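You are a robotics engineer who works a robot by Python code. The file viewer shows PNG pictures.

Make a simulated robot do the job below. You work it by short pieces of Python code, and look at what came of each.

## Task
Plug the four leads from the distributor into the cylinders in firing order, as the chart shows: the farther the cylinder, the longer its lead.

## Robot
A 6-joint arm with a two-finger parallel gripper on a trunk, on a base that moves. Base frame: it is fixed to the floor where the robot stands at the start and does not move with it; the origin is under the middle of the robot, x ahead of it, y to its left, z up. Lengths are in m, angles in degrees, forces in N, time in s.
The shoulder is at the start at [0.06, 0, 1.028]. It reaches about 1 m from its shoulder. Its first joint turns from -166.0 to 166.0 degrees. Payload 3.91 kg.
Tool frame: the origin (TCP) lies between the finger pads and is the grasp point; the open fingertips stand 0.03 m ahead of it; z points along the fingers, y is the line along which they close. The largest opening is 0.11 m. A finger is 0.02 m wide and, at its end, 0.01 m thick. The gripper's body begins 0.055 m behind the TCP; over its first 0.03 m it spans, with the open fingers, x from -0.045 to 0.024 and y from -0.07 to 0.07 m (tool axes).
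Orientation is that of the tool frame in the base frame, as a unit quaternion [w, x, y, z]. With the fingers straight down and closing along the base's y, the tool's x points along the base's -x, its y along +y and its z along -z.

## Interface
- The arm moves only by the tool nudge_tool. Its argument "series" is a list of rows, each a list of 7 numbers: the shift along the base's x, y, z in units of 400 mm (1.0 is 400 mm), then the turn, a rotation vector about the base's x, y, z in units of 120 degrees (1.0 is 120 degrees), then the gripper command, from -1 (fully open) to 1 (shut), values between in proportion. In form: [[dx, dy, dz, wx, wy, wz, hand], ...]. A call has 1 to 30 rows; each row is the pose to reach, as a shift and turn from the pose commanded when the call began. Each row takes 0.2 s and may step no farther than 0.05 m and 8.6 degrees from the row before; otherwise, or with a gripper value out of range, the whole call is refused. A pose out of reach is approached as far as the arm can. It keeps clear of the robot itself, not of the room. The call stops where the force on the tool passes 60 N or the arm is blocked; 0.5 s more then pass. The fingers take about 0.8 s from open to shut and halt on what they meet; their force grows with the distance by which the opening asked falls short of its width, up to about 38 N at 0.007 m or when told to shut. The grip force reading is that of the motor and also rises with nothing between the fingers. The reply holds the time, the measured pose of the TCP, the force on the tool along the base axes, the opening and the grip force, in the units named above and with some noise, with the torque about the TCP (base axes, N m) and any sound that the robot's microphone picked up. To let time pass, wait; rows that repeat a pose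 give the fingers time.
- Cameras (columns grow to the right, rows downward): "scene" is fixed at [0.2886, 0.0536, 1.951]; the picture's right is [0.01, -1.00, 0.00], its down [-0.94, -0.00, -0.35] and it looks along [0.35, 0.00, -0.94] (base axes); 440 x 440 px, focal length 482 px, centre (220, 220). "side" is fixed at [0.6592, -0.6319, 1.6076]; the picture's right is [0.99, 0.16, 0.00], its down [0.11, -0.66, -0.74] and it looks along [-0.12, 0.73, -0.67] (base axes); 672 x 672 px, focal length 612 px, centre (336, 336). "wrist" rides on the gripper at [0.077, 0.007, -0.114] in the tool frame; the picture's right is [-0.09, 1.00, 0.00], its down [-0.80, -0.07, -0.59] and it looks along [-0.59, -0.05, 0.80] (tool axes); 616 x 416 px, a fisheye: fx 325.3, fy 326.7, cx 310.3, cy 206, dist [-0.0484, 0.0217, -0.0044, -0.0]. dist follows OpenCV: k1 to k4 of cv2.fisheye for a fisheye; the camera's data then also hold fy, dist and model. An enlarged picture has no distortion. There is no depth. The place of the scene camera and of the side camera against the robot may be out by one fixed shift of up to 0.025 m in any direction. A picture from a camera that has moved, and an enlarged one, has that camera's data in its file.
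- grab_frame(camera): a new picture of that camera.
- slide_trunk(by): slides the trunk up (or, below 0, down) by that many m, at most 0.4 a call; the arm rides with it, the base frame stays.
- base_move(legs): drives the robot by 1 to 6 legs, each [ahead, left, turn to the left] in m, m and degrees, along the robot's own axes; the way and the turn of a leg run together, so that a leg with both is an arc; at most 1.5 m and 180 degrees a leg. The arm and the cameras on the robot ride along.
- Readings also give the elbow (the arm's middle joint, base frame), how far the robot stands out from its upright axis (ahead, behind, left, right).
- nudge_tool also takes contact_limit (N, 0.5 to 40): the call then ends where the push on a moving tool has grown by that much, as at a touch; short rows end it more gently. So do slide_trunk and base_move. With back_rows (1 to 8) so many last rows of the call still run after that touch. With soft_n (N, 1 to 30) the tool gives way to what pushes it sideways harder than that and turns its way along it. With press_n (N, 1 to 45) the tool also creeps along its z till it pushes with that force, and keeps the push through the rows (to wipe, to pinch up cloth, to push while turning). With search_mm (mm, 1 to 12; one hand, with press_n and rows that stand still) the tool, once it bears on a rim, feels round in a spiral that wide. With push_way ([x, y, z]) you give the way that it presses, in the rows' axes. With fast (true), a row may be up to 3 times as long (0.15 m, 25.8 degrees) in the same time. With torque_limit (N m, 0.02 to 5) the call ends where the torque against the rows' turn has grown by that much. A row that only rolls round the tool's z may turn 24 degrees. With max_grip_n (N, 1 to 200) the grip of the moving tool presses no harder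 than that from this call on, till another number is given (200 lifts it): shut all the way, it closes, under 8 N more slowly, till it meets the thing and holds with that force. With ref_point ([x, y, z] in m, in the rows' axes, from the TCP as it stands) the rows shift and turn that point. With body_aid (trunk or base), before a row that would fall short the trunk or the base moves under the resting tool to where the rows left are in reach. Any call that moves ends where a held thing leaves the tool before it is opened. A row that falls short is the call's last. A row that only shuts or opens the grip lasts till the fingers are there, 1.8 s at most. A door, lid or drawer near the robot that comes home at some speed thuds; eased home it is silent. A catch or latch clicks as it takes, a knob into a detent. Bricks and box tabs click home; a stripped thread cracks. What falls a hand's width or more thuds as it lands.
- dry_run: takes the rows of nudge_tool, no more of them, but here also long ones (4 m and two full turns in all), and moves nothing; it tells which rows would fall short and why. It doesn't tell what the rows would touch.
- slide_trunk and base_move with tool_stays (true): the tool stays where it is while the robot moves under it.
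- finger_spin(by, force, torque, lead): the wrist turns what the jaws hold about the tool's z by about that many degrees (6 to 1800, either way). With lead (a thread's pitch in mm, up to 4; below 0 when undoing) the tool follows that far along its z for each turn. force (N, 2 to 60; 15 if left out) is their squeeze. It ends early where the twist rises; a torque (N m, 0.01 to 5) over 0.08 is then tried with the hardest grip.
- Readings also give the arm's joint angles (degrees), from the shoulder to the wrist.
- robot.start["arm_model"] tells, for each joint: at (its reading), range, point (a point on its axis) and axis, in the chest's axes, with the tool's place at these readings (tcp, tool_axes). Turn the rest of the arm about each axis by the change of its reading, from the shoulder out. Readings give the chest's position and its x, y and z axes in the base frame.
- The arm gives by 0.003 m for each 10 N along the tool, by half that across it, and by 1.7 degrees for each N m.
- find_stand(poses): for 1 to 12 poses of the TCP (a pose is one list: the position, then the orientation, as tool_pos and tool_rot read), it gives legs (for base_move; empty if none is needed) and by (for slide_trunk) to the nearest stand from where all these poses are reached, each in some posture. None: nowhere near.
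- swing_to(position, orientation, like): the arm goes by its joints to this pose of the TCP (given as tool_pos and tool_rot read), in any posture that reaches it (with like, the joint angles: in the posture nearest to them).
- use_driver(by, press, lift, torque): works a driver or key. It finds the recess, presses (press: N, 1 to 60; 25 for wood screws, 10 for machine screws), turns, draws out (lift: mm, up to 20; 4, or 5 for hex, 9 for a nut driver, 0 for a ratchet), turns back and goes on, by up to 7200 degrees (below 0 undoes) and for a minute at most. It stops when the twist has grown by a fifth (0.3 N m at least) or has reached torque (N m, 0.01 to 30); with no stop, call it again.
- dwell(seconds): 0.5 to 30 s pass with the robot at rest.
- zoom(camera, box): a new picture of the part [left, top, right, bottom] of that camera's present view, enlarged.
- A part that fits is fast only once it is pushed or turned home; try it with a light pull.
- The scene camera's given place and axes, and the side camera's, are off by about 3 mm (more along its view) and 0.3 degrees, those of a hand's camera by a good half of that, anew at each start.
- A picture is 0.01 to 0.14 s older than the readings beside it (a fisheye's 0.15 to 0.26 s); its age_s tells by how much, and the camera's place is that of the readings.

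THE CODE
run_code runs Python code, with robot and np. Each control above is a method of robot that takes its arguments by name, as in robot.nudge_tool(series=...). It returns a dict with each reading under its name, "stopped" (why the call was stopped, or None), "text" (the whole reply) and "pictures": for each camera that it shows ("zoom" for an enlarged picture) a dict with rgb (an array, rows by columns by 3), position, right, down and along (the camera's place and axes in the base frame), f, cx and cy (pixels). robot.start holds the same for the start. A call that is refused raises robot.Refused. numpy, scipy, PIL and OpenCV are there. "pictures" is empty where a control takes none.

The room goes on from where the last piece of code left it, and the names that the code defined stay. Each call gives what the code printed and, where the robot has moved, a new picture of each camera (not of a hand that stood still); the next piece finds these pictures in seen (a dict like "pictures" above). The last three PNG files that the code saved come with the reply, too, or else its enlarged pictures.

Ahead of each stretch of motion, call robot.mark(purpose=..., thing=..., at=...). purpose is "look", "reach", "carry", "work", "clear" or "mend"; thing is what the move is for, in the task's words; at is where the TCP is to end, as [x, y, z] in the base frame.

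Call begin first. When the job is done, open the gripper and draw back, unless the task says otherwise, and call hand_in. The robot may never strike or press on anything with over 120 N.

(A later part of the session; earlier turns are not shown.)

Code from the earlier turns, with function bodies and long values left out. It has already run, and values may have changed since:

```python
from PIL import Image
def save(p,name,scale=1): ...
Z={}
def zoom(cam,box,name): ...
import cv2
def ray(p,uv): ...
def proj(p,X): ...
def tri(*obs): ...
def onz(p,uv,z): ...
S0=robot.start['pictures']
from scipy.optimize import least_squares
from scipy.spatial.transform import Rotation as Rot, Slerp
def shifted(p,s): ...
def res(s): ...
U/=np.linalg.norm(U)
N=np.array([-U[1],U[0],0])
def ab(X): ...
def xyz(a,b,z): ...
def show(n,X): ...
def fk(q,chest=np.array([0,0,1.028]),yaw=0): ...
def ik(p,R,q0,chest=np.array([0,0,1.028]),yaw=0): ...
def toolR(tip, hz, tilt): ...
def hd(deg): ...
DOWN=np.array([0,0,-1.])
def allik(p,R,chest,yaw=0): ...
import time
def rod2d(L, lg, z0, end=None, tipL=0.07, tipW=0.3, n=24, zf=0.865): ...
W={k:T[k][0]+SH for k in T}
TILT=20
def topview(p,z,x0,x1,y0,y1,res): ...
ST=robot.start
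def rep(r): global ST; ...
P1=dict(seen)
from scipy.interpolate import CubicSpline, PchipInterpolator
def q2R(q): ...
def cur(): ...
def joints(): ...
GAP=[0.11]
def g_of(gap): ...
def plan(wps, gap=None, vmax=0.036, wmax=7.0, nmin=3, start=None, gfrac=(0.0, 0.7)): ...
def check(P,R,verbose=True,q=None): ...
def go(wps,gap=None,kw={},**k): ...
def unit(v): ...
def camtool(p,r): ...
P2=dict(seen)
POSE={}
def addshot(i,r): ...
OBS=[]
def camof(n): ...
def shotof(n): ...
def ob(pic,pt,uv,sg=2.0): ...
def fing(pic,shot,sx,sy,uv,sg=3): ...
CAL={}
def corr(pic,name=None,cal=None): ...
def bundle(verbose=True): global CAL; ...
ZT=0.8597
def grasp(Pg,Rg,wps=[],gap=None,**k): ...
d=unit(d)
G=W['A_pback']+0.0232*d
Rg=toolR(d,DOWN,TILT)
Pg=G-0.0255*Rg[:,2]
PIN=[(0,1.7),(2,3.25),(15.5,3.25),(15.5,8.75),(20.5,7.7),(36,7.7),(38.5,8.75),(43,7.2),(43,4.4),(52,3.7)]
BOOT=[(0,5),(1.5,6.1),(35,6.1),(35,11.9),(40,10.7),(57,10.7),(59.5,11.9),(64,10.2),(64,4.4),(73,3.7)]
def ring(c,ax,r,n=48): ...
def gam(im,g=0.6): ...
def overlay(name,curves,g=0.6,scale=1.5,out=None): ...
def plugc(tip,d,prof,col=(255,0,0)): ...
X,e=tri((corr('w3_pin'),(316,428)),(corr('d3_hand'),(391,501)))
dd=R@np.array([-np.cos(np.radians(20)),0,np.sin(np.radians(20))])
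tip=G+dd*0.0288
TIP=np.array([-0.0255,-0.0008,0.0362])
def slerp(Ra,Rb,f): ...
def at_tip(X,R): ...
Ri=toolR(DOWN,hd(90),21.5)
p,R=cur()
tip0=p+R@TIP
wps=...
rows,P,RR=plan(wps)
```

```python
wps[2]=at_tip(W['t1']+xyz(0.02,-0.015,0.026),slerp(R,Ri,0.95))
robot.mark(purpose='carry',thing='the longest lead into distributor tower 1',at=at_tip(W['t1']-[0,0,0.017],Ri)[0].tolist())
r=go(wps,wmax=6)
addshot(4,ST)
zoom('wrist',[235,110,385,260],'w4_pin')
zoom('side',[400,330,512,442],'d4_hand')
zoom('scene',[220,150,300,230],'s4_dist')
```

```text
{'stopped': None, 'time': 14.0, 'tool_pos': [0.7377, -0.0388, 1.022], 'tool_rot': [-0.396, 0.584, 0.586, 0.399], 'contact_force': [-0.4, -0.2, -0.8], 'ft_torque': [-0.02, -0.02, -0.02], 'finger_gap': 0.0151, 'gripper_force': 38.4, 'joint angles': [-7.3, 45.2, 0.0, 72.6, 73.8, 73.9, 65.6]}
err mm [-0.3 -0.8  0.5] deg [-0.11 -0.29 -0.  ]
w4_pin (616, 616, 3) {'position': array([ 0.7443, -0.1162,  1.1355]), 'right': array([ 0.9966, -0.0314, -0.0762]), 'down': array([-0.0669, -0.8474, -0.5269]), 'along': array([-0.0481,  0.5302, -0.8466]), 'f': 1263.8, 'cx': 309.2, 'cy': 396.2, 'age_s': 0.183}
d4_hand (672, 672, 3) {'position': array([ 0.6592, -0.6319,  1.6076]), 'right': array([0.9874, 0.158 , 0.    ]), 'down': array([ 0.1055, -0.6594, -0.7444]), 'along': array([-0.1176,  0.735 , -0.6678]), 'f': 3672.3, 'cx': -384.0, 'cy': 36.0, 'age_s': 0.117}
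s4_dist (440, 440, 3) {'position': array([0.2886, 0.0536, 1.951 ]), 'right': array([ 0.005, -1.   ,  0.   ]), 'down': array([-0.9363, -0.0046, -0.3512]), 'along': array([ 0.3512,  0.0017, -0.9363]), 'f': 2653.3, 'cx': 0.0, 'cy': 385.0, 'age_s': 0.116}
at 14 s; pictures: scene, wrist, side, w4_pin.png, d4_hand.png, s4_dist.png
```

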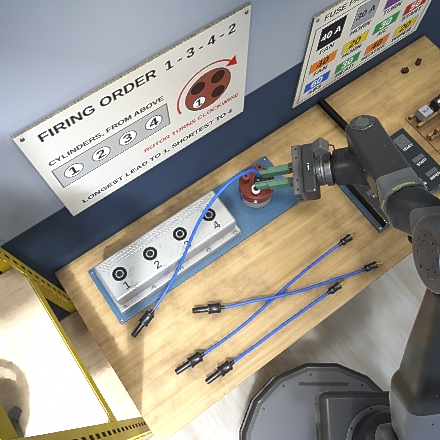

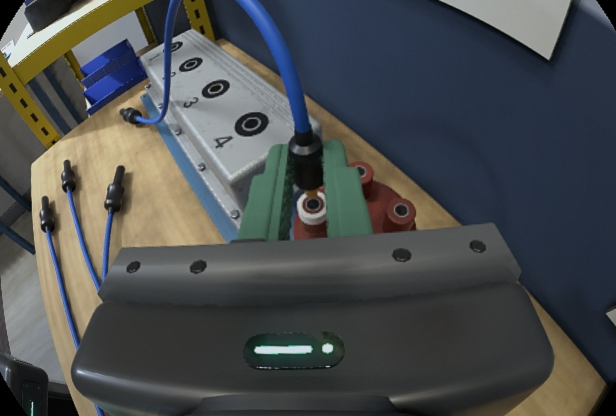

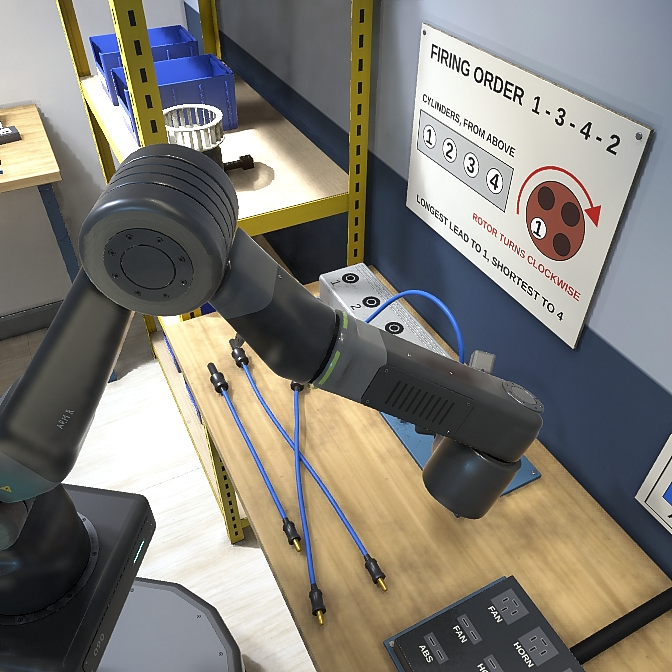

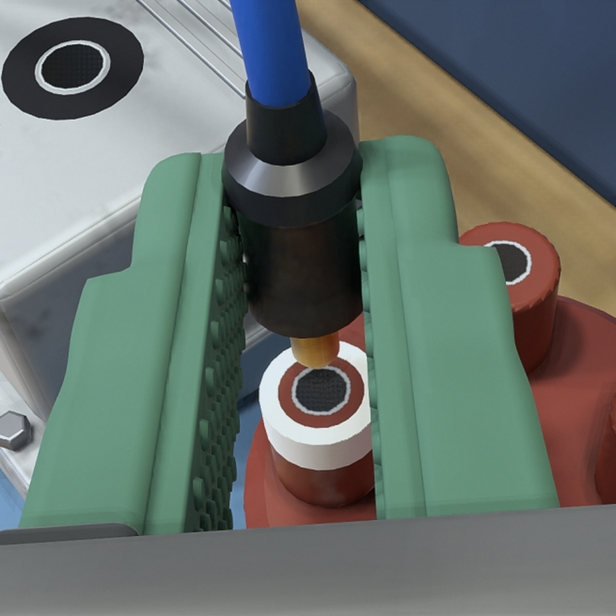

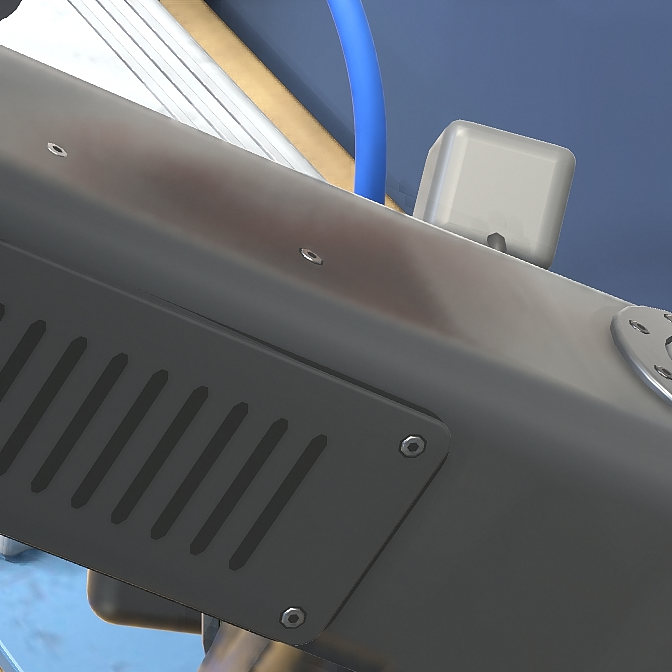

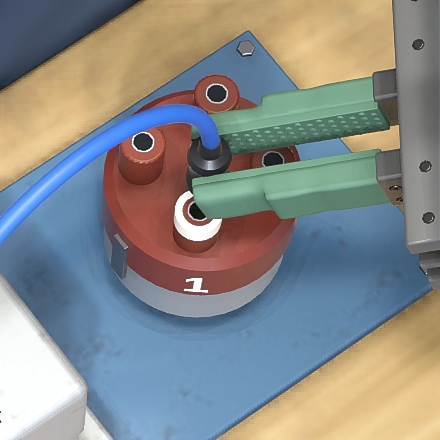

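```python
P4=dict(seen)
zoom('wrist',[160,30,290,160],'w4_head')
zoom('wrist',[330,150,430,250],'w4_tow')
for k in ('c1','c2','c3','c4'): print(k,proj(corr('w4_head'),W[k]))
for k in ('t3','t4'): print(k,proj(corr('w4_tow'),W[k]))
print(proj(corr('w4_pin'),[W['t1'],W['c4']]))
p,R=cur()
tip=p+R@TIP
overlay('w4_pin',plugc(tip,DOWN,PIN)+[(ring(W['t1'],DOWN,0.0045),(0,255,0))]);
```

```text
w4_head (616, 616, 3) {'position': array([ 0.7443, -0.1162,  1.1355]), 'right': array([ 0.9966, -0.0314, -0.0762]), 'down': array([-0.0669, -0.8474, -0.5269]), 'along': array([-0.0481,  0.5302, -0.8466]), 'f': 1163.5, 'cx': 679.5, 'cy': 781.1, 'age_s': 0.183}
w4_tow (616, 616, 3) {'position': array([ 0.7443, -0.1162,  1.1355]), 'right': array([ 0.9966, -0.0314, -0.0762]), 'down': array([-0.0669, -0.8474, -0.5269]), 'along': array([-0.0481,  0.5302, -0.8466]), 'f': 1855.7, 'cx': -112.9, 'cy': 345.1, 'age_s': 0.183}
c1 [[ 87.3757 105.9528]]
c2 [[184.6944 205.6633]]
c3 [[304.0173 327.644 ]]
c4 [[454.4621 480.7468]]
t3 [[162.2895 161.8958]]
t4 [[414.6663 387.2372]]
[[314.3405 399.2061]
 [ 64.7626  69.9547]]
at 14 s; pictures: w4_head.png, w4_tow.png, w4_pin_o.png
```

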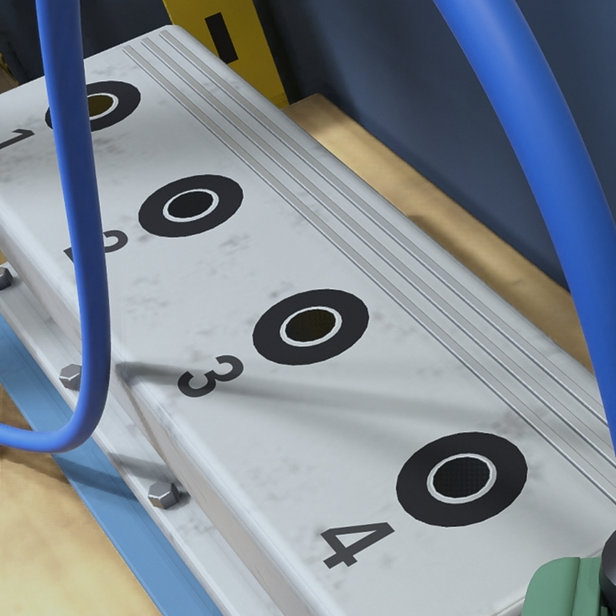

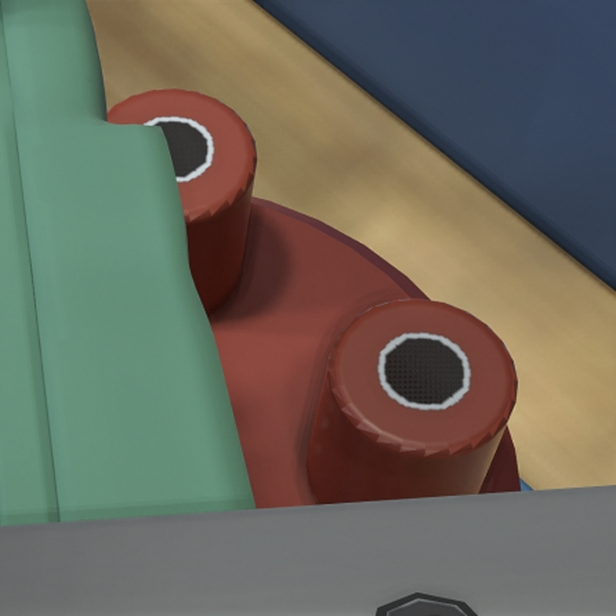

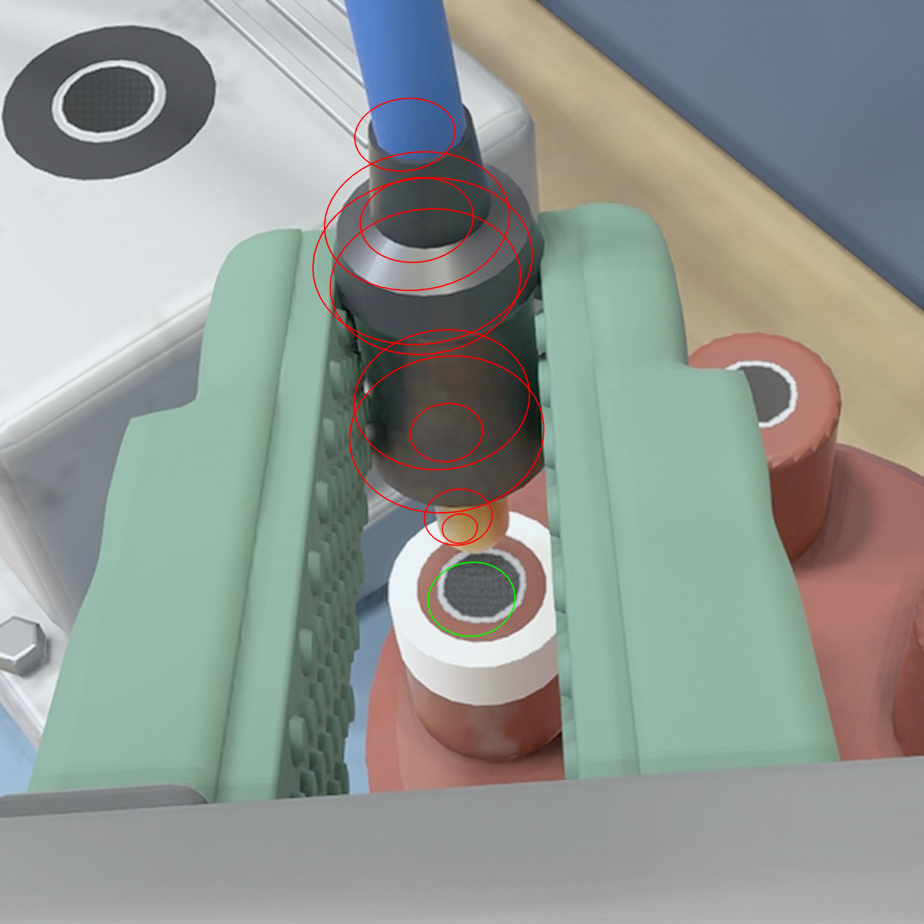

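```python
WP={0:S0['wrist'],1:P1['wrist'],2:P2['wrist'],3:Z['w3_pin'],4:Z['w4_pin']}
def camA(p): 
    A=np.stack([p['right'],p['down'],p['along']],1);u,_,vt=np.linalg.svd(A);return u@vt
ms=[];rs=[]
for i,p in WP.items():
    t,R,_=POSE[i];ms.append(R.T@(p['position']-t));rs.append(R.T@camA(p));print(i,ms[-1],np.degrees(Rot.from_matrix(rs[0].T@rs[-1]).as_rotvec()))
MR=Rot.from_matrix(rs).mean().as_matrix();MT=np.array([0.077,0.007,-0.114]);print(np.mean(ms,0),MR)
```

```text
0 [ 0.0786  0.0054 -0.1125] [0. 0. 0.]
1 [ 0.078   0.0066 -0.1157] [0.0396 0.0957 0.0405]
2 [ 0.0766  0.0069 -0.1146] [0.0298 0.2159 0.0248]
3 [ 0.0766  0.0056 -0.1145] [0.1556 0.0654 0.0347]
4 [ 0.077   0.0072 -0.1137] [ 0.1314  0.141  -0.0054]
[ 0.0774  0.0063 -0.1142] [[-0.0878 -0.8009 -0.5923]
 [ 0.9961 -0.07   -0.0531]
 [ 0.0011 -0.5947  0.8039]]
at 14 s; pictures: none, as the robot has not moved
```

```python
def addshot(i,r,wp=None):
    POSE[i]=(np.array(r['tool_pos'],float),q2R(r['tool_rot']),r['finger_gap'])
    WP[i]=wp if wp is not None else robot.grab_frame(camera='wrist')['pictures']['wrist']
def shot0(i):
    t,R,_=POSE[i];p=WP[i];Rc=camA(p)@MR.T;Rm=slerp(R,Rc,0.5);return 0.5*(t+p['position']-Rm@MT),Rm
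def shotpose(i,cal=None):
    cal=CAL if cal is None else cal
    t,R=shot0(i);n=cal.get(('n',i),np.zeros(6));return t+n[:3],Rot.from_rotvec(n[3:]).as_matrix()@R
def corr(pic,name=None,cal=None):
    cal=CAL if cal is None else cal
    p=Z[pic] if name is None else pic;name=pic if name is None else name
    c=camof(name);q=dict(p)
    if c=='wrist':
        e=cal['wrist'];t,R=shotpose(shotof(name),cal)
        q['position']=t+R@(MT+MR@e[:3]);A=R@MR@Rot.from_rotvec(e[3:]).as_matrix()
    else:
        A=camA(p);e=cal[c];q['position']=np.array(p['position'])+cal['sh']+A@e[:3];A=A@Rot.from_rotvec(e[3:]).as_matrix()
    q['right'],q['down'],q['along']=A.T;return q
H={}  # unknown points that ride with the tool
def bundle(verbose=True,show=None):
    global CAL
    pts=sorted({o[1] for o in OBS if isinstance(o[1],str)});hs=sorted({o[1][2] for o in OBS if o[1][0]=='held'})
    shots=sorted({shotof(o[0]) for o in OBS if camof(o[0])=='wrist'}|{o[1][1] for o in OBS if not isinstance(o[1],str)})
    init=[W[n] if n in W else tri(*[(corr(o[0]),o[2]) for o in OBS if isinstance(o[1],str) and o[1]==n])[0] for n in pts]+[H[n] for n in hs]
    def un(x):
        c={'sh':x[:3],'scene':x[3:9],'side':x[9:15],'wrist':x[15:21]};k=21
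        for s in shots: c[('n',s)]=x[k:k+6];k+=6
        return c,dict(zip(pts+hs,x[k:].reshape(-1,3)))
    sg=np.r_[[0.02]*3,[.003,.003,.005,.005,.005,.005]*2,[.0017,.0017,.0025,.003,.003,.003],[.0007,.0007,.0007,.0015,.0015,.0015]*len(shots)]
    pics={o[0] for o in OBS}
    def f(x):
        c,P=un(x);r=[x[:len(sg)]/sg];C={k:corr(k,None,c) for k in pics};SP={s:shotpose(s,c) for s in shots}
        for pic,pt,uv,s in OBS:
            if isinstance(pt,str): X=P[pt]
            else: t,R=SP[pt[1]];X=t+R@(pt[2] if pt[0]=='tool' else P[pt[2]])
            r.append((proj(C[pic],X)[0]-uv)/s)
        zs=[P[k][2] for k in ('t1','t2','t3','t4')];r.append((np.array(zs)-np.mean(zs))/0.0001)
        zs=[P[k][2] for k in ('c1','c2','c3','c4')];r.append((np.array(zs)-np.mean(zs))/0.0001)
        return np.concatenate(r)
    x0=np.r_[CAL['sh'],CAL['scene'],CAL['side'],CAL['wrist'],np.ravel([CAL.get(('n',s),np.zeros(6)) for s in shots]),np.ravel(init)]
    o=least_squares(f,x0,x_scale=0.001,loss='soft_l1',f_scale=2,max_nfev=12)
    CAL,P=un(o.x);W.update({k:P[k].copy() for k in pts});H.update({k:P[k].copy() for k in hs})
    if verbose:
        for k,v in CAL.items(): print(k,np.round(v*1000,1))
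        for k,v in P.items():
            if show is None or k in show: print(k,v)
        rr=o.fun[len(sg):-8].reshape(-1,2)
        for ob_,e in zip(OBS,rr):
            if np.abs(e).max()>1.5: print('big',ob_[0],ob_[1],e)
ob('w4_pin','t1',(321,389.7),1);ob('w4_tow','t4',(424.5,370.5),1.5);ob('w4_tow','t3',(174.5,149.5),3)
for k,uv in (('c1',(93,105)),('c2',(191,205)),('c3',(311,326.5)),('c4',(462,479.5))): ob('w4_head',k,uv,1.2)
H['tipA']=TIP.copy();H['backA']=np.array([0.022,0,0.017])
ob('w3_pin',('held',3,'tipA'),(318,438),4);ob('w4_pin',('held',4,'tipA'),(316,353),3);ob('d3_hand',('held',3,'tipA'),(391,503),2.5)
ob('w3_pin',('held',3,'backA'),(270,103),4);ob('w4_pin',('held',4,'backA'),(280,84),3);ob('s4_dist',('held',4,'backA'),(211,146),2.5)
fing('w4_pin',4,1,-1,(225,153),3);fing('w4_pin',4,1,1,(360,141),3)
fing('d3_hand',3,-1,-1,(305,439),3)
fing('s4_dist',4,1,-1,(192,179),2);fing('s4_dist',4,1,1,(190,128),3)
t_=time.time();bundle();print(time.time()-t_)
t,R=shotpose(4);print('hole - tip',W['t1']-(t+R@H['tipA']),'axis',unit(R@(H['tipA']-H['backA'])),np.linalg.norm(H['tipA']-H['backA']))
```

```text
sh [ 4.6 13.8  3.9]
scene [ 0.8  0.2  2.3 -0.5  1.4  0.6]
side [ 0.2 -2.  -0.4  1.1  0.4  3.1]
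wrist [ 1.2  0.2 -3.   0.7 -0.   1.1]
('n', 0) [ 0.  0.  0.  0. -0.  0.]
('n', 1) [ 0.2  0.  -0.3 -0.  -0.1 -0. ]
('n', 2) [ 0.7 -0.   0.3  0.  -0.1 -0.1]
('n', 3) [-0.4 -0.1 -0.1 -0.   0.  -0. ]
('n', 4) [-0.6 -0.3 -0.3  0.1  0.3  0.1]
A_pback [ 0.7138 -0.2053  0.8687]
A_ptip [ 0.7397 -0.2497  0.8682]
B_back [0.3901 0.0999 0.8715]
C_back [0.4904 0.0561 0.8708]
D_back [0.3733 0.0356 0.8711]
bolt1 [ 0.7574 -0.1231  0.8688]
bolt2 [ 0.8653 -0.045   0.8697]
c1 [0.5476 0.2822 0.944 ]
c2 [0.5932 0.2187 0.944 ]
c3 [0.6388 0.1555 0.944 ]
c4 [0.6843 0.0922 0.944 ]
t1 [ 0.7373 -0.0132  0.9711]
t2 [ 0.7595 -0.0441  0.9711]
t3 [0.7681 0.0089 0.9711]
t4 [ 0.7903 -0.0218  0.9711]
backA [ 0.0225 -0.0002  0.0191]
tipA [-0.0255  0.0001  0.0353]
big s4_dist ('held', 4, 'backA') [-0.3684 -1.6245]
big s4_dist ('tool', 4, array([0.0097, 0.008 , 0.03  ])) [0.8335 4.0902]
12.94690990447998
hole - tip [-0.0002  0.0023 -0.0138] axis [ 0.0109 -0.0497 -0.9987] 0.050645995460939446
at 14 s; pictures: none, as the robot has not moved
```

```python
def rel(dp,rv=(0,0,0),n=3,pivot=None,grip=None,hold=0,**kw):
    # straight relative move of a point 'pivot' (tool frame) with a small turn about it
    p,R=cur();g=g_of(GAP[0]) if grip is None else grip;rows=[]
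    for i in range(1,n+1):
        f=i/n;r_=Rot.from_rotvec(np.radians(rv)*f);d=np.array(dp,float)*f
        if pivot is not None: v=R@pivot;d=d+v-r_.apply(v)
        rows.append([*map(float,d/0.4),*map(float,np.array(rv)*f/120),g])
    rows+=[rows[-1][:] for _ in range(hold)]
    r=rep(robot.nudge_tool(series=rows,**kw))
    extra=[l for l in r['text'].split('\n') if l.split(':')[0] not in ('time','tool_pos','tool_rot','contact_force','ft_torque','finger_gap','gripper_force','joint angles','elbow','trunk travel left (down, up)','robot x, y, heading','stands out','chest position','chest axes')]
    if extra: print(extra)
    return r
robot.mark(purpose='carry',thing='the longest lead into distributor tower 1',at=(W['t1']-[0,0,0.017]-R@H['tipA']).tolist())
r=rel([-0.0001,0.0021,-0.012],rv=(2.0,0,0),pivot=H['tipA'],n=3)
addshot(5,ST)
zoom('wrist',[265,125,365,225],'w5_pin')
t,R=shotpose(5);print('hole - tip',W['t1']-(t+R@H['tipA']),'axis',unit(R@(H['tipA']-H['backA'])))
```

```text
{'stopped': None, 'time': 15.1, 'tool_pos': [0.739, -0.0382, 1.0097], 'tool_rot': [-0.409, 0.578, 0.576, 0.408], 'contact_force': [-0.2, 0.5, -0.5], 'ft_torque': [0.0, 0.0, -0.02], 'finger_gap': 0.0151, 'gripper_force': 37.6, 'joint angles': [-6.8, 47.2, 0.0, 72.8, 76.0, 74.7, 63.1]}
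["joints allow a turn about the tool's z of: [110.0, -230.0]"]
w5_pin (616, 616, 3) {'position': array([ 0.7447, -0.1199,  1.1198]), 'right': array([ 0.9959, -0.0298, -0.0854]), 'down': array([-0.0725, -0.8285, -0.5554]), 'along': array([-0.0542,  0.5593, -0.8272]), 'f': 1936.5, 'cx': 278.4, 'cy': 499.5, 'age_s': 0.178}
hole - tip [-0.001   0.0001 -0.0025] axis [ 0.0031 -0.0133 -0.9999]
at 15 s; pictures: scene, wrist, side, w5_pin.png
```

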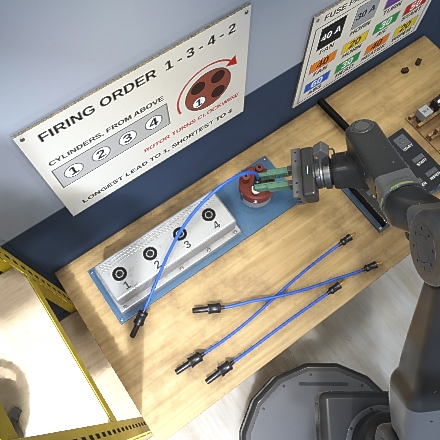

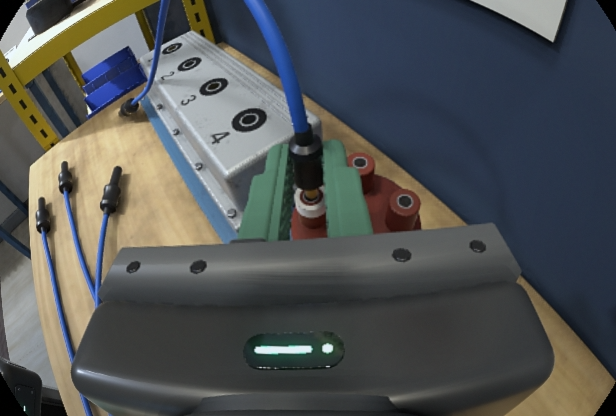

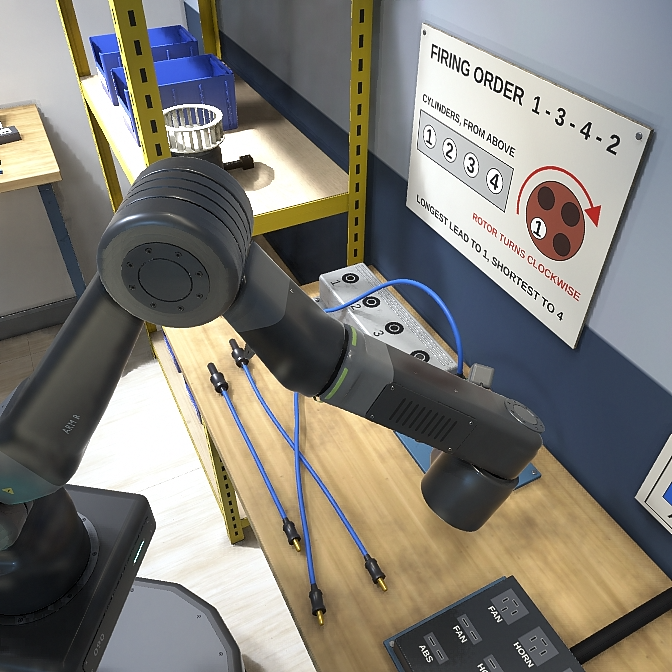

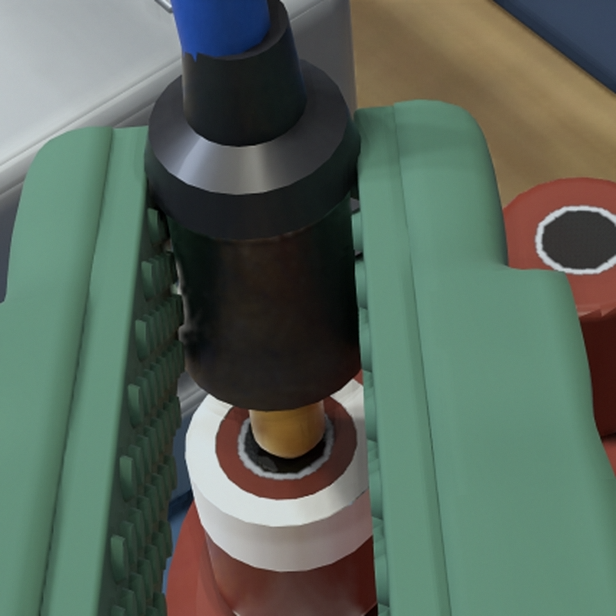

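```python
robot.mark(purpose='work',thing='press the longest lead home in distributor tower 1',at=(cur()[0]+[0,0,-0.02]).tolist())
rows=[[-0.0006/0.4,0.0003/0.4,-z/0.4,0,0,0,1.0] for z in (0.002,0.006,0.010,0.014,0.017,0.0195,0.022,0.024)]
r=rep(robot.nudge_tool(series=rows,contact_limit=18));print(r['text'])
addshot(6,ST)
zoom('wrist',[265,125,365,225],'w6_pin')
t,R=shotpose(6);print('hole - tip',W['t1']-(t+R@H['tipA']))
```

```text
{'stopped': "stopped in row 8: the force on the tool changed by as much as was asked; the commanded pose now lies on the row's line, as far along as the tool got", 'time': 17.8, 'tool_pos': [0.7375, -0.0381, 0.9927], 'tool_rot': [-0.411, 0.575, 0.575, 0.413], 'contact_force': [0.5, -1.2, 2.6], 'ft_torque': [0.06, 0.02, 0.03], 'finger_gap': 0.0151, 'gripper_force': 37.9, 'joint angles': [-6.6, 49.0, 0.0, 73.2, 77.2, 74.6, 60.3]}
time: 17.8
tool_pos: [0.7375, -0.0381, 0.9927]
tool_rot: [-0.411, 0.575, 0.575, 0.413]
contact_force: [0.5, -1.2, 2.6]
ft_torque: [0.06, 0.02, 0.03]
finger_gap: 0.0151
gripper_force: 37.9
joint angles: [-6.6, 49.0, 0.0, 73.2, 77.2, 74.6, 60.3]
elbow: [0.4916, -0.2462, 1.3462]
joints allow a turn about the tool's z of: [110.0, -230.0]
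trunk travel left (down, up): [-0.443, 0.097]
robot x, y, heading: [0.1427, -0.277, -0.0]
stands out: [0.678, 0.28, 0.28, 0.28]
chest position: [0.1439, -0.2794, 1.028]
chest axes: [[1.0, -0.0001, -0.0013], [0.0001, 1.0, -0.0002], [0.0013, 0.0002, 1.0]]
heard: snap
stopped in row 8: the force on the tool changed by as much as was asked; the commanded pose now lies on the row's line, as far along as the tool got
w6_pin (616, 616, 3) {'position': array([ 0.7431, -0.1211,  1.1018]), 'right': array([ 0.9963, -0.0298, -0.0812]), 'down': array([-0.0706, -0.8211, -0.5664]), 'along': array([-0.0497,  0.5699, -0.8201]), 'f': 1936.5, 'cx': 278.4, 'cy': 499.5, 'age_s': 0.181}
hole - tip [ 0.0001 -0.0005  0.0142]
at 18 s; pictures: scene, wrist, side, w6_pin.png
```

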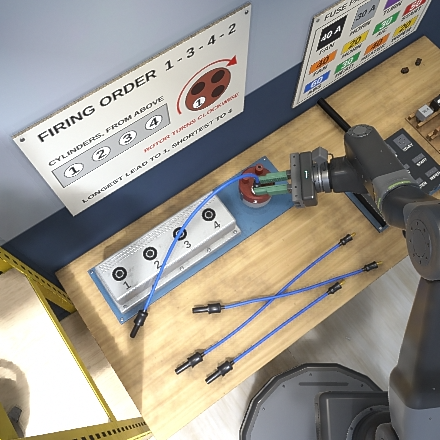

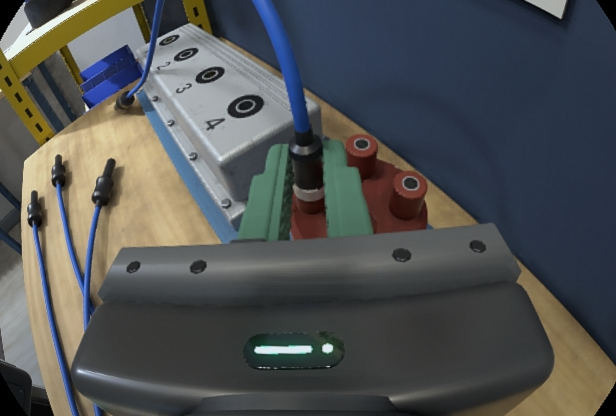

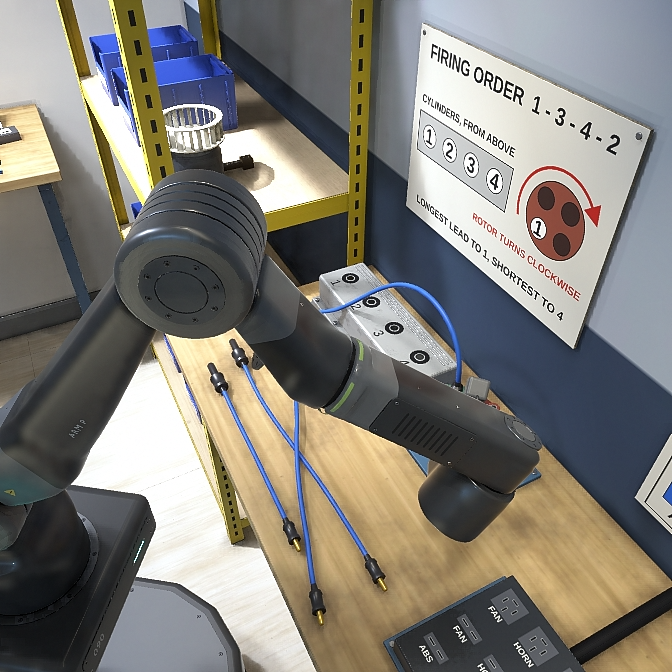

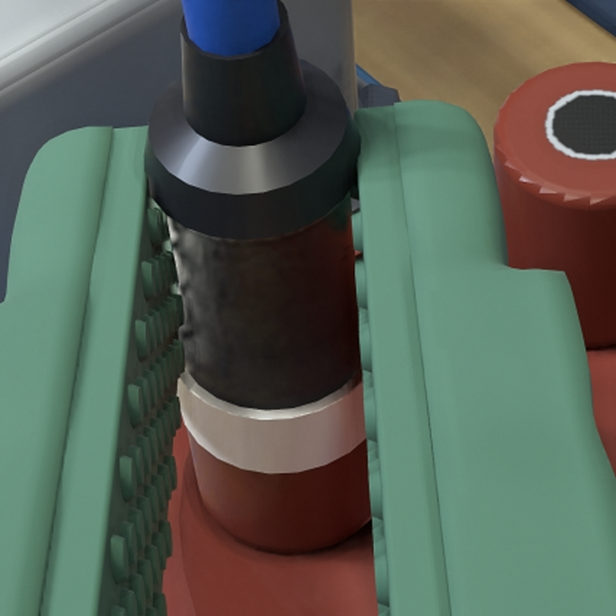

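```python
robot.mark(purpose='work',thing='light pull on the longest lead in tower 1',at=(cur()[0]+[0,0,0.0015]).tolist())
r=rel([0,0,0.0013],n=1,hold=2)
addshot(7,ST)
zoom('wrist',[265,125,365,225],'w7_pin')
zoom('scene',[105,285,185,365],'s7_boot')
zoom('wrist',[90,50,190,150],'w7_boot')
```

```text
{'stopped': None, 'time': 18.4, 'tool_pos': [0.7375, -0.0378, 0.9929], 'tool_rot': [-0.408, 0.576, 0.578, 0.409], 'contact_force': [0.3, -0.5, -1.5], 'ft_torque': [-0.01, -0.03, 0.0], 'finger_gap': 0.0151, 'gripper_force': 38.3, 'joint angles': [-6.8, 48.8, 0.0, 73.2, 76.7, 74.3, 60.7]}
['mean force: [-0.33, 0.1, -0.61]', "joints allow a turn about the tool's z of: [110.0, -230.0]"]
w7_pin (616, 616, 3) {'position': array([ 0.7436, -0.1197,  1.1034]), 'right': array([ 0.9963, -0.0296, -0.0801]), 'down': array([-0.0695, -0.8267, -0.5583]), 'along': array([-0.0496,  0.5618, -0.8257]), 'f': 1936.5, 'cx': 278.4, 'cy': 499.5, 'age_s': 0.198}
s7_boot (440, 440, 3) {'position': array([0.2886, 0.0536, 1.951 ]), 'right': array([ 0.005, -1.   ,  0.   ]), 'down': array([-0.9363, -0.0046, -0.3512]), 'along': array([ 0.3512,  0.0017, -0.9363]), 'f': 2653.3, 'cx': 632.5, 'cy': -357.5, 'age_s': 0.097}
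w7_boot (616, 616, 3) {'position': array([ 0.7436, -0.1197,  1.1034]), 'right': array([ 0.9963, -0.0296, -0.0801]), 'down': array([-0.0695, -0.8267, -0.5583]), 'along': array([-0.0496,  0.5618, -0.8257]), 'f': 1149.9, 'cx': 1070.0, 'cy': 790.2, 'age_s': 0.198}
at 18 s; pictures: scene, wrist, side, w7_pin.png, s7_boot.png, w7_boot.png
```

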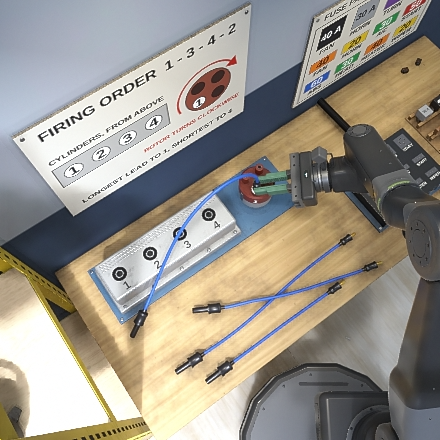

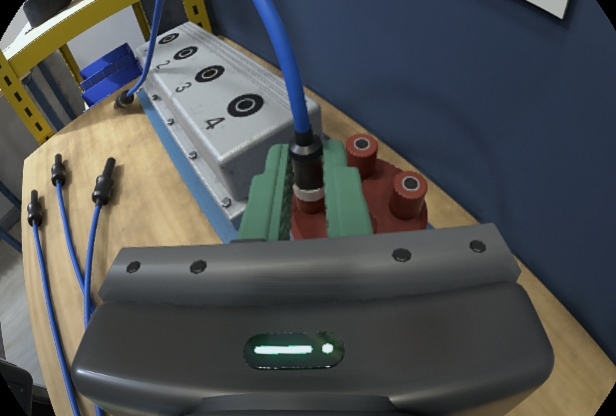

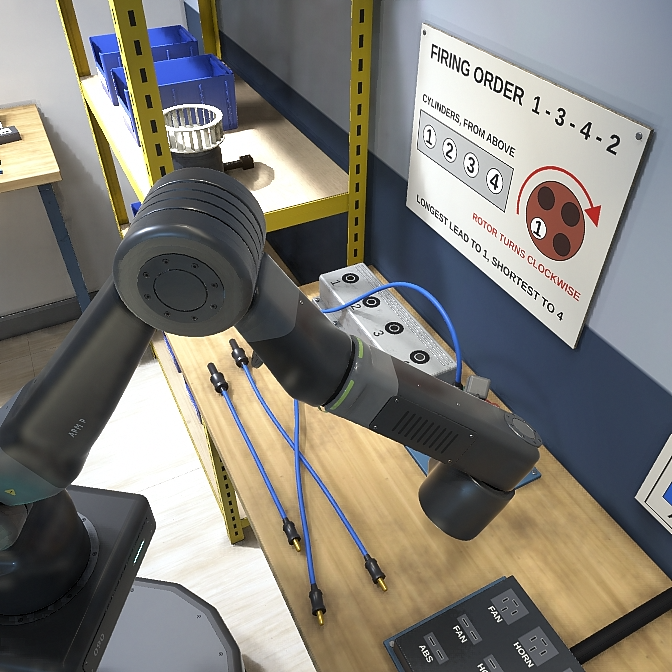

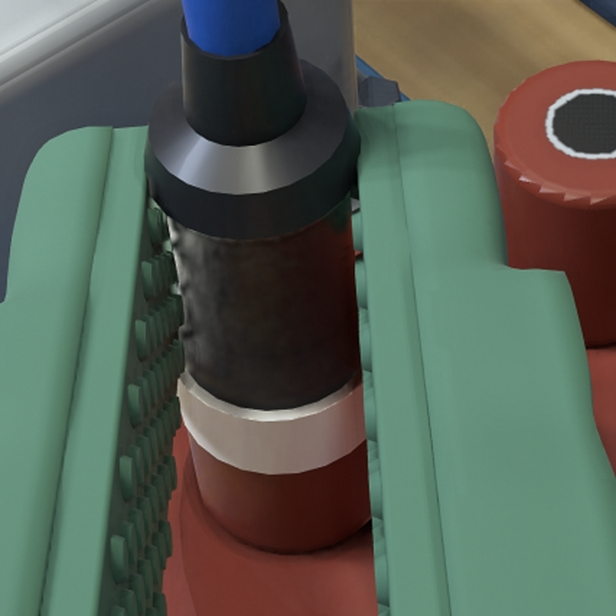

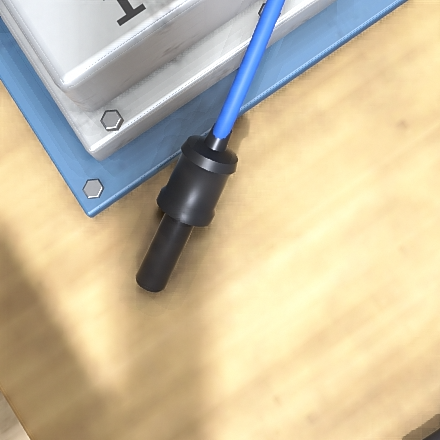

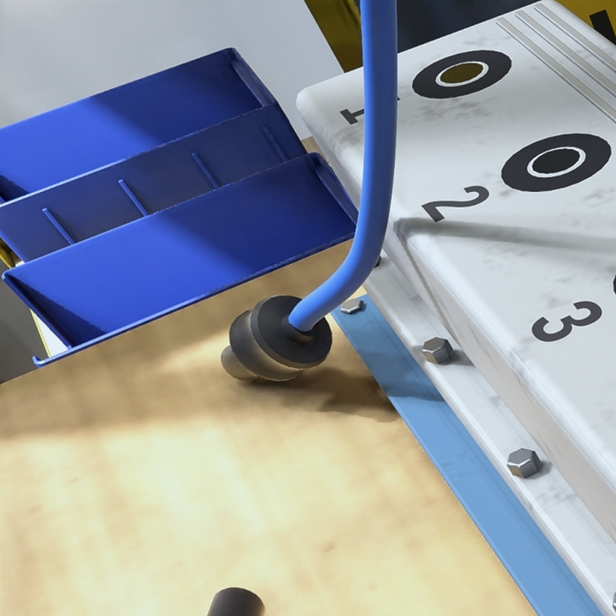

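```python
bt,e1=tri((corr('s7_boot'),(150,283)),(corr('w7_boot'),(237,361)));bb,e2=tri((corr('s7_boot'),(222,134)),(corr('w7_boot'),(301,321)))
show('tip',bt);show('back',bb);print(e1,e2,np.linalg.norm(bt-bb));d=unit(bt-bb);print(d,np.degrees(np.arcsin(d[2])),np.degrees(np.arctan2(d[1],d[0])))
overlay('s7_boot',plugc(bt,d,BOOT));overlay('w7_boot',plugc(bt,d,BOOT));
```

```text
tip xyz [0.4258 0.2595 0.8668] ab [0.0388 0.4971 0.8668]
back xyz [0.4807 0.2299 0.8972] ab [0.0949 0.5243 0.8972]
[0.0003, 0.0003] [0.0009, 0.0009] 0.06934588051553654
[-0.7911  0.4271 -0.4379] -25.969361278343104 151.63585942422046
at 18 s; pictures: s7_boot_o.png, w7_boot_o.png
```

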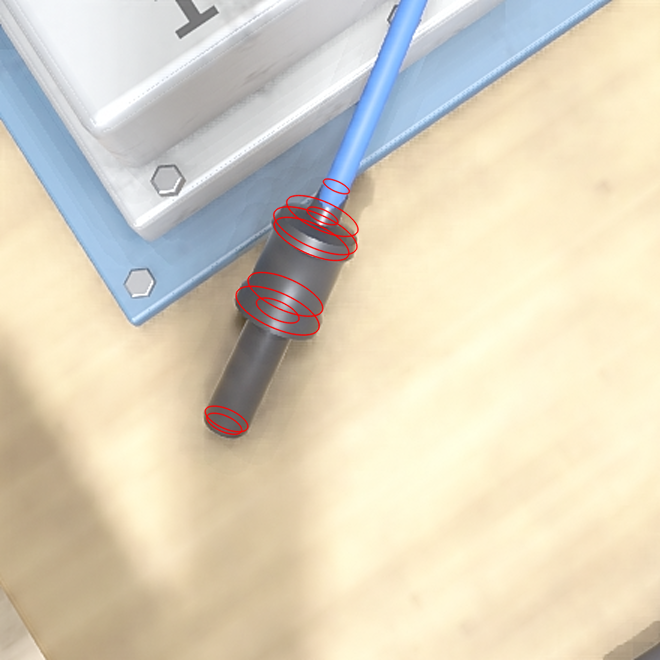

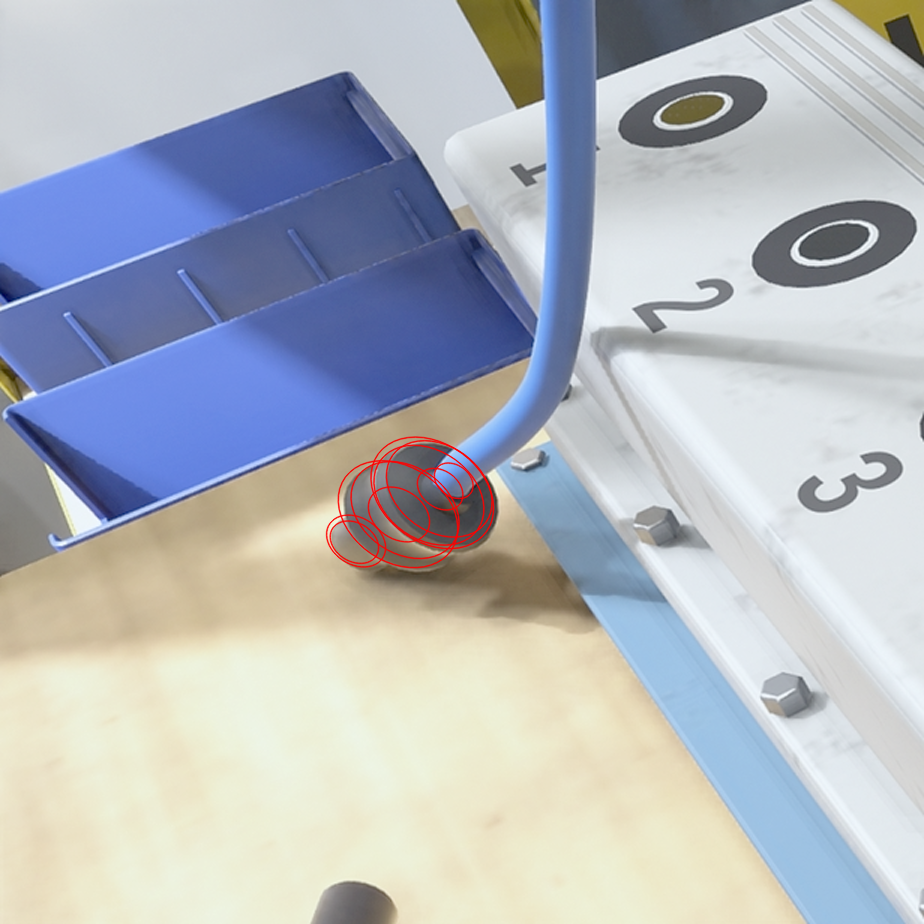

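```python
BOOT=[(0,5),(1.5,6.1),(34,6.1),(34,11.9),(39,10.7),(55.5,10.7),(58,11.9),(62.5,10.2),(62.5,4.4),(71,3.7)]
PIN=[(0,1.7),(2,3.3),(15.5,3.3),(15.5,8.5),(20.5,7.6),(35.5,7.6),(38,8.5),(42.5,7.0),(42.5,4.4),(51,3.7)]
for n,a,b in (('flange bolt',(112,120),(35,237)),('flange top corner',(95,151),(10,231)),('head bottom corner',(73,118),(47,228))):
    X,e=tri((corr('s7_boot'),a),(corr('d_head'),b));show(n,X)
def boxpts(x,y,z,n=(3,5,3)):
    return np.stack(np.meshgrid(np.linspace(*x,n[0]),np.linspace(*y,n[1]),np.linspace(*z,n[2]),indexing='ij'),-1).reshape(-1,3)
def handpts(gap):
    g=gap/2;t=np.linspace(0,2*np.pi,12,endpoint=False)
    D={'tip':np.vstack([boxpts((-.01,.01),(s*g,s*(g+.01)),(0.008,.03),(3,2,4)) for s in (-1,1)]),
       'finger':np.vstack([boxpts((-.011,.011),(s*g,s*(g+.016)),(-.055,.008),(3,2,7)) for s in (-1,1)]),
       'body':np.vstack([boxpts((-.02,.024),(-.07,.07),(-.055,-.075),(3,11,2)),boxpts((-.045,-.02),(-.02,.02),(-.055,-.1),(2,3,3)),boxpts((-.03,.028),(-.07,.07),(-.075,-.105),(3,11,2))]),
       'cam':boxpts((.068,.104),(-.01,.024),(-.145,-.108),(3,3,3)),
       'wrist':np.vstack([np.stack([r*np.cos(t),r*np.sin(t),np.full(12,z)],1) for z,r in ((-.12,.042),(-.16,.055),(-.205,.06),(-.255,.05))])}
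    return D
BOX={'table':((-0.03,1.3),(0.27,0.74),(0.8,ZT)),'plate':((0.03,0.555),(0.534,0.687),(0.8,0.866)),'flange':((0.047,0.371),(0.548,0.672),(0.8,0.882)),'head':((0.056,0.362),(0.562,0.658),(0.8,0.944)),
     'dist':((0.42,0.506),(0.567,0.653),(0.8,0.951)),'towers':((0.434,0.492),(0.581,0.639),(0.8,0.971)),'wall':((-1,2),(0.735,1),(0,2)),'shelf':((-1,-0.05),(0.32,0.74),(0,2)),'fuse':((0.66,0.9),(0.36,0.55),(0.8,0.897))}
def boxd(Q,b):
    b=np.array(b);d=np.maximum(b[:,0]-Q,Q-b[:,1]);return np.where((d>0).any(1),np.linalg.norm(np.maximum(d,0),axis=1),d.max(1))
MAB=np.stack([U,N,[0,0,1.]],1)
CAB={}
def clear(P,R,gap,lim=0.025):
    D=handpts(gap);best={}
    for i,(p,r) in enumerate(zip(P,R)):
        for k,v in D.items():
            X=p+v@r.T;Q=X@MAB
            for n,b in BOX.items():
                m=boxd(Q,b).min()
                if m<best.get((k,n),(9,))[0]: best[(k,n)]=(m,i)
            for n,c in CAB.items():
                m=np.linalg.norm(X[:,None]-c[None],axis=2).min()-0.0035
                if m<best.get((k,n),(9,))[0]: best[(k,n)]=(m,i)
    print('clear:',{f'{k[0]}-{k[1]}':(round(v[0]*1000),v[1]) for k,v in best.items() if v[0]<lim},'rows',len(P))
def curve(pts,n=60):
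    pts=np.array(pts);s=np.r_[0,np.cumsum(np.linalg.norm(np.diff(pts,axis=0),axis=1))];return CubicSpline(s,pts)(np.linspace(0,s[-1],n))
CAB={'A':curve([W['t1']+[0,0,0.036],xyz(0.43,0.597,1.05),xyz(0.37,0.61,1.07),xyz(0.27,0.60,1.02),xyz(0.17,0.565,0.95),bb])}
Z['s7_all']=seen['scene'];Z['d7_all']=seen['side']
overlay('s7_all',[(CAB['A'],(255,0,0))],g=1,scale=2);overlay('d7_all',[(CAB['A'],(255,0,0))],g=1)
def rolled(d,roll_toward,deg):
    h=unit(DOWN-d*(DOWN@d));s=unit(np.cross(d,h));s*=np.sign(s@roll_toward);return h*np.cos(np.radians(deg))+s*np.sin(np.radians(deg))
G=bt-d*0.048
Rg=toolR(d,rolled(d,N,15),TILT);Pg=G-0.022*Rg[:,2];Ppre=Pg-0.05*Rg[:,2]
clear([Pg],[Rg],0.038)
p,R=cur()
wps=[(p-0.045*R[:,2]+[0,0,0.005],R),(xyz(0.36,0.45,1.05),slerp(R,Rg,0.45)),(Ppre+xyz(0.05,-0.02,0.045),slerp(R,Rg,0.93)),(Ppre,Rg)]
rows,P,RR=plan(wps,0.038);check(P,RR);clear(P,RR,0.038)
```

```text
flange bolt xyz [0.4861 0.274  0.8935] ab [0.0623 0.5545 0.8935]
flange top corner xyz [0.4745 0.2807 0.8898] ab [0.0501 0.549  0.8898]
head bottom corner xyz [0.488  0.2913 0.885 ] ab [0.0494 0.5662 0.885 ]
clear: {'tip-table': (13, 0), 'tip-plate': (18, 0), 'tip-flange': (6, 0), 'tip-head': (15, 0), 'tip-A': (18, 0), 'finger-head': (15, 0), 'finger-A': (19, 0)} rows 1
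[[-5, 48, 74, 76, 75, 61, 0], [-3, 45, 76, 74, 75, 66, 0], [-5, 37, 85, 75, 65, 76, 0], [-10, 27, 96, 75, 52, 89, 0], [-20, 18, 104, 70, 38, 110, 0], [-34, 13, 108, 51, 24, 146, 0], [-52, 14, 112, 5, 14, 214, 0], [-62, 19, 110, -20, 21, 258, 0], [-69, 26, 100, -18, 33, 272, 0], [-72, 35, 90, -13, 41, 281, 0], [-74, 40, 85, -12, 43, 284, 0]] [-74, 40, 85, -12, 43, 284, 0] max step [10.  5.  6. 26.  7. 37.]
clear: {'tip-towers': (8, 0), 'tip-A': (18, 0), 'finger-towers': (15, 0)} rows 21
at 18 s; pictures: s7_all_o.png, d7_all_o.png
```

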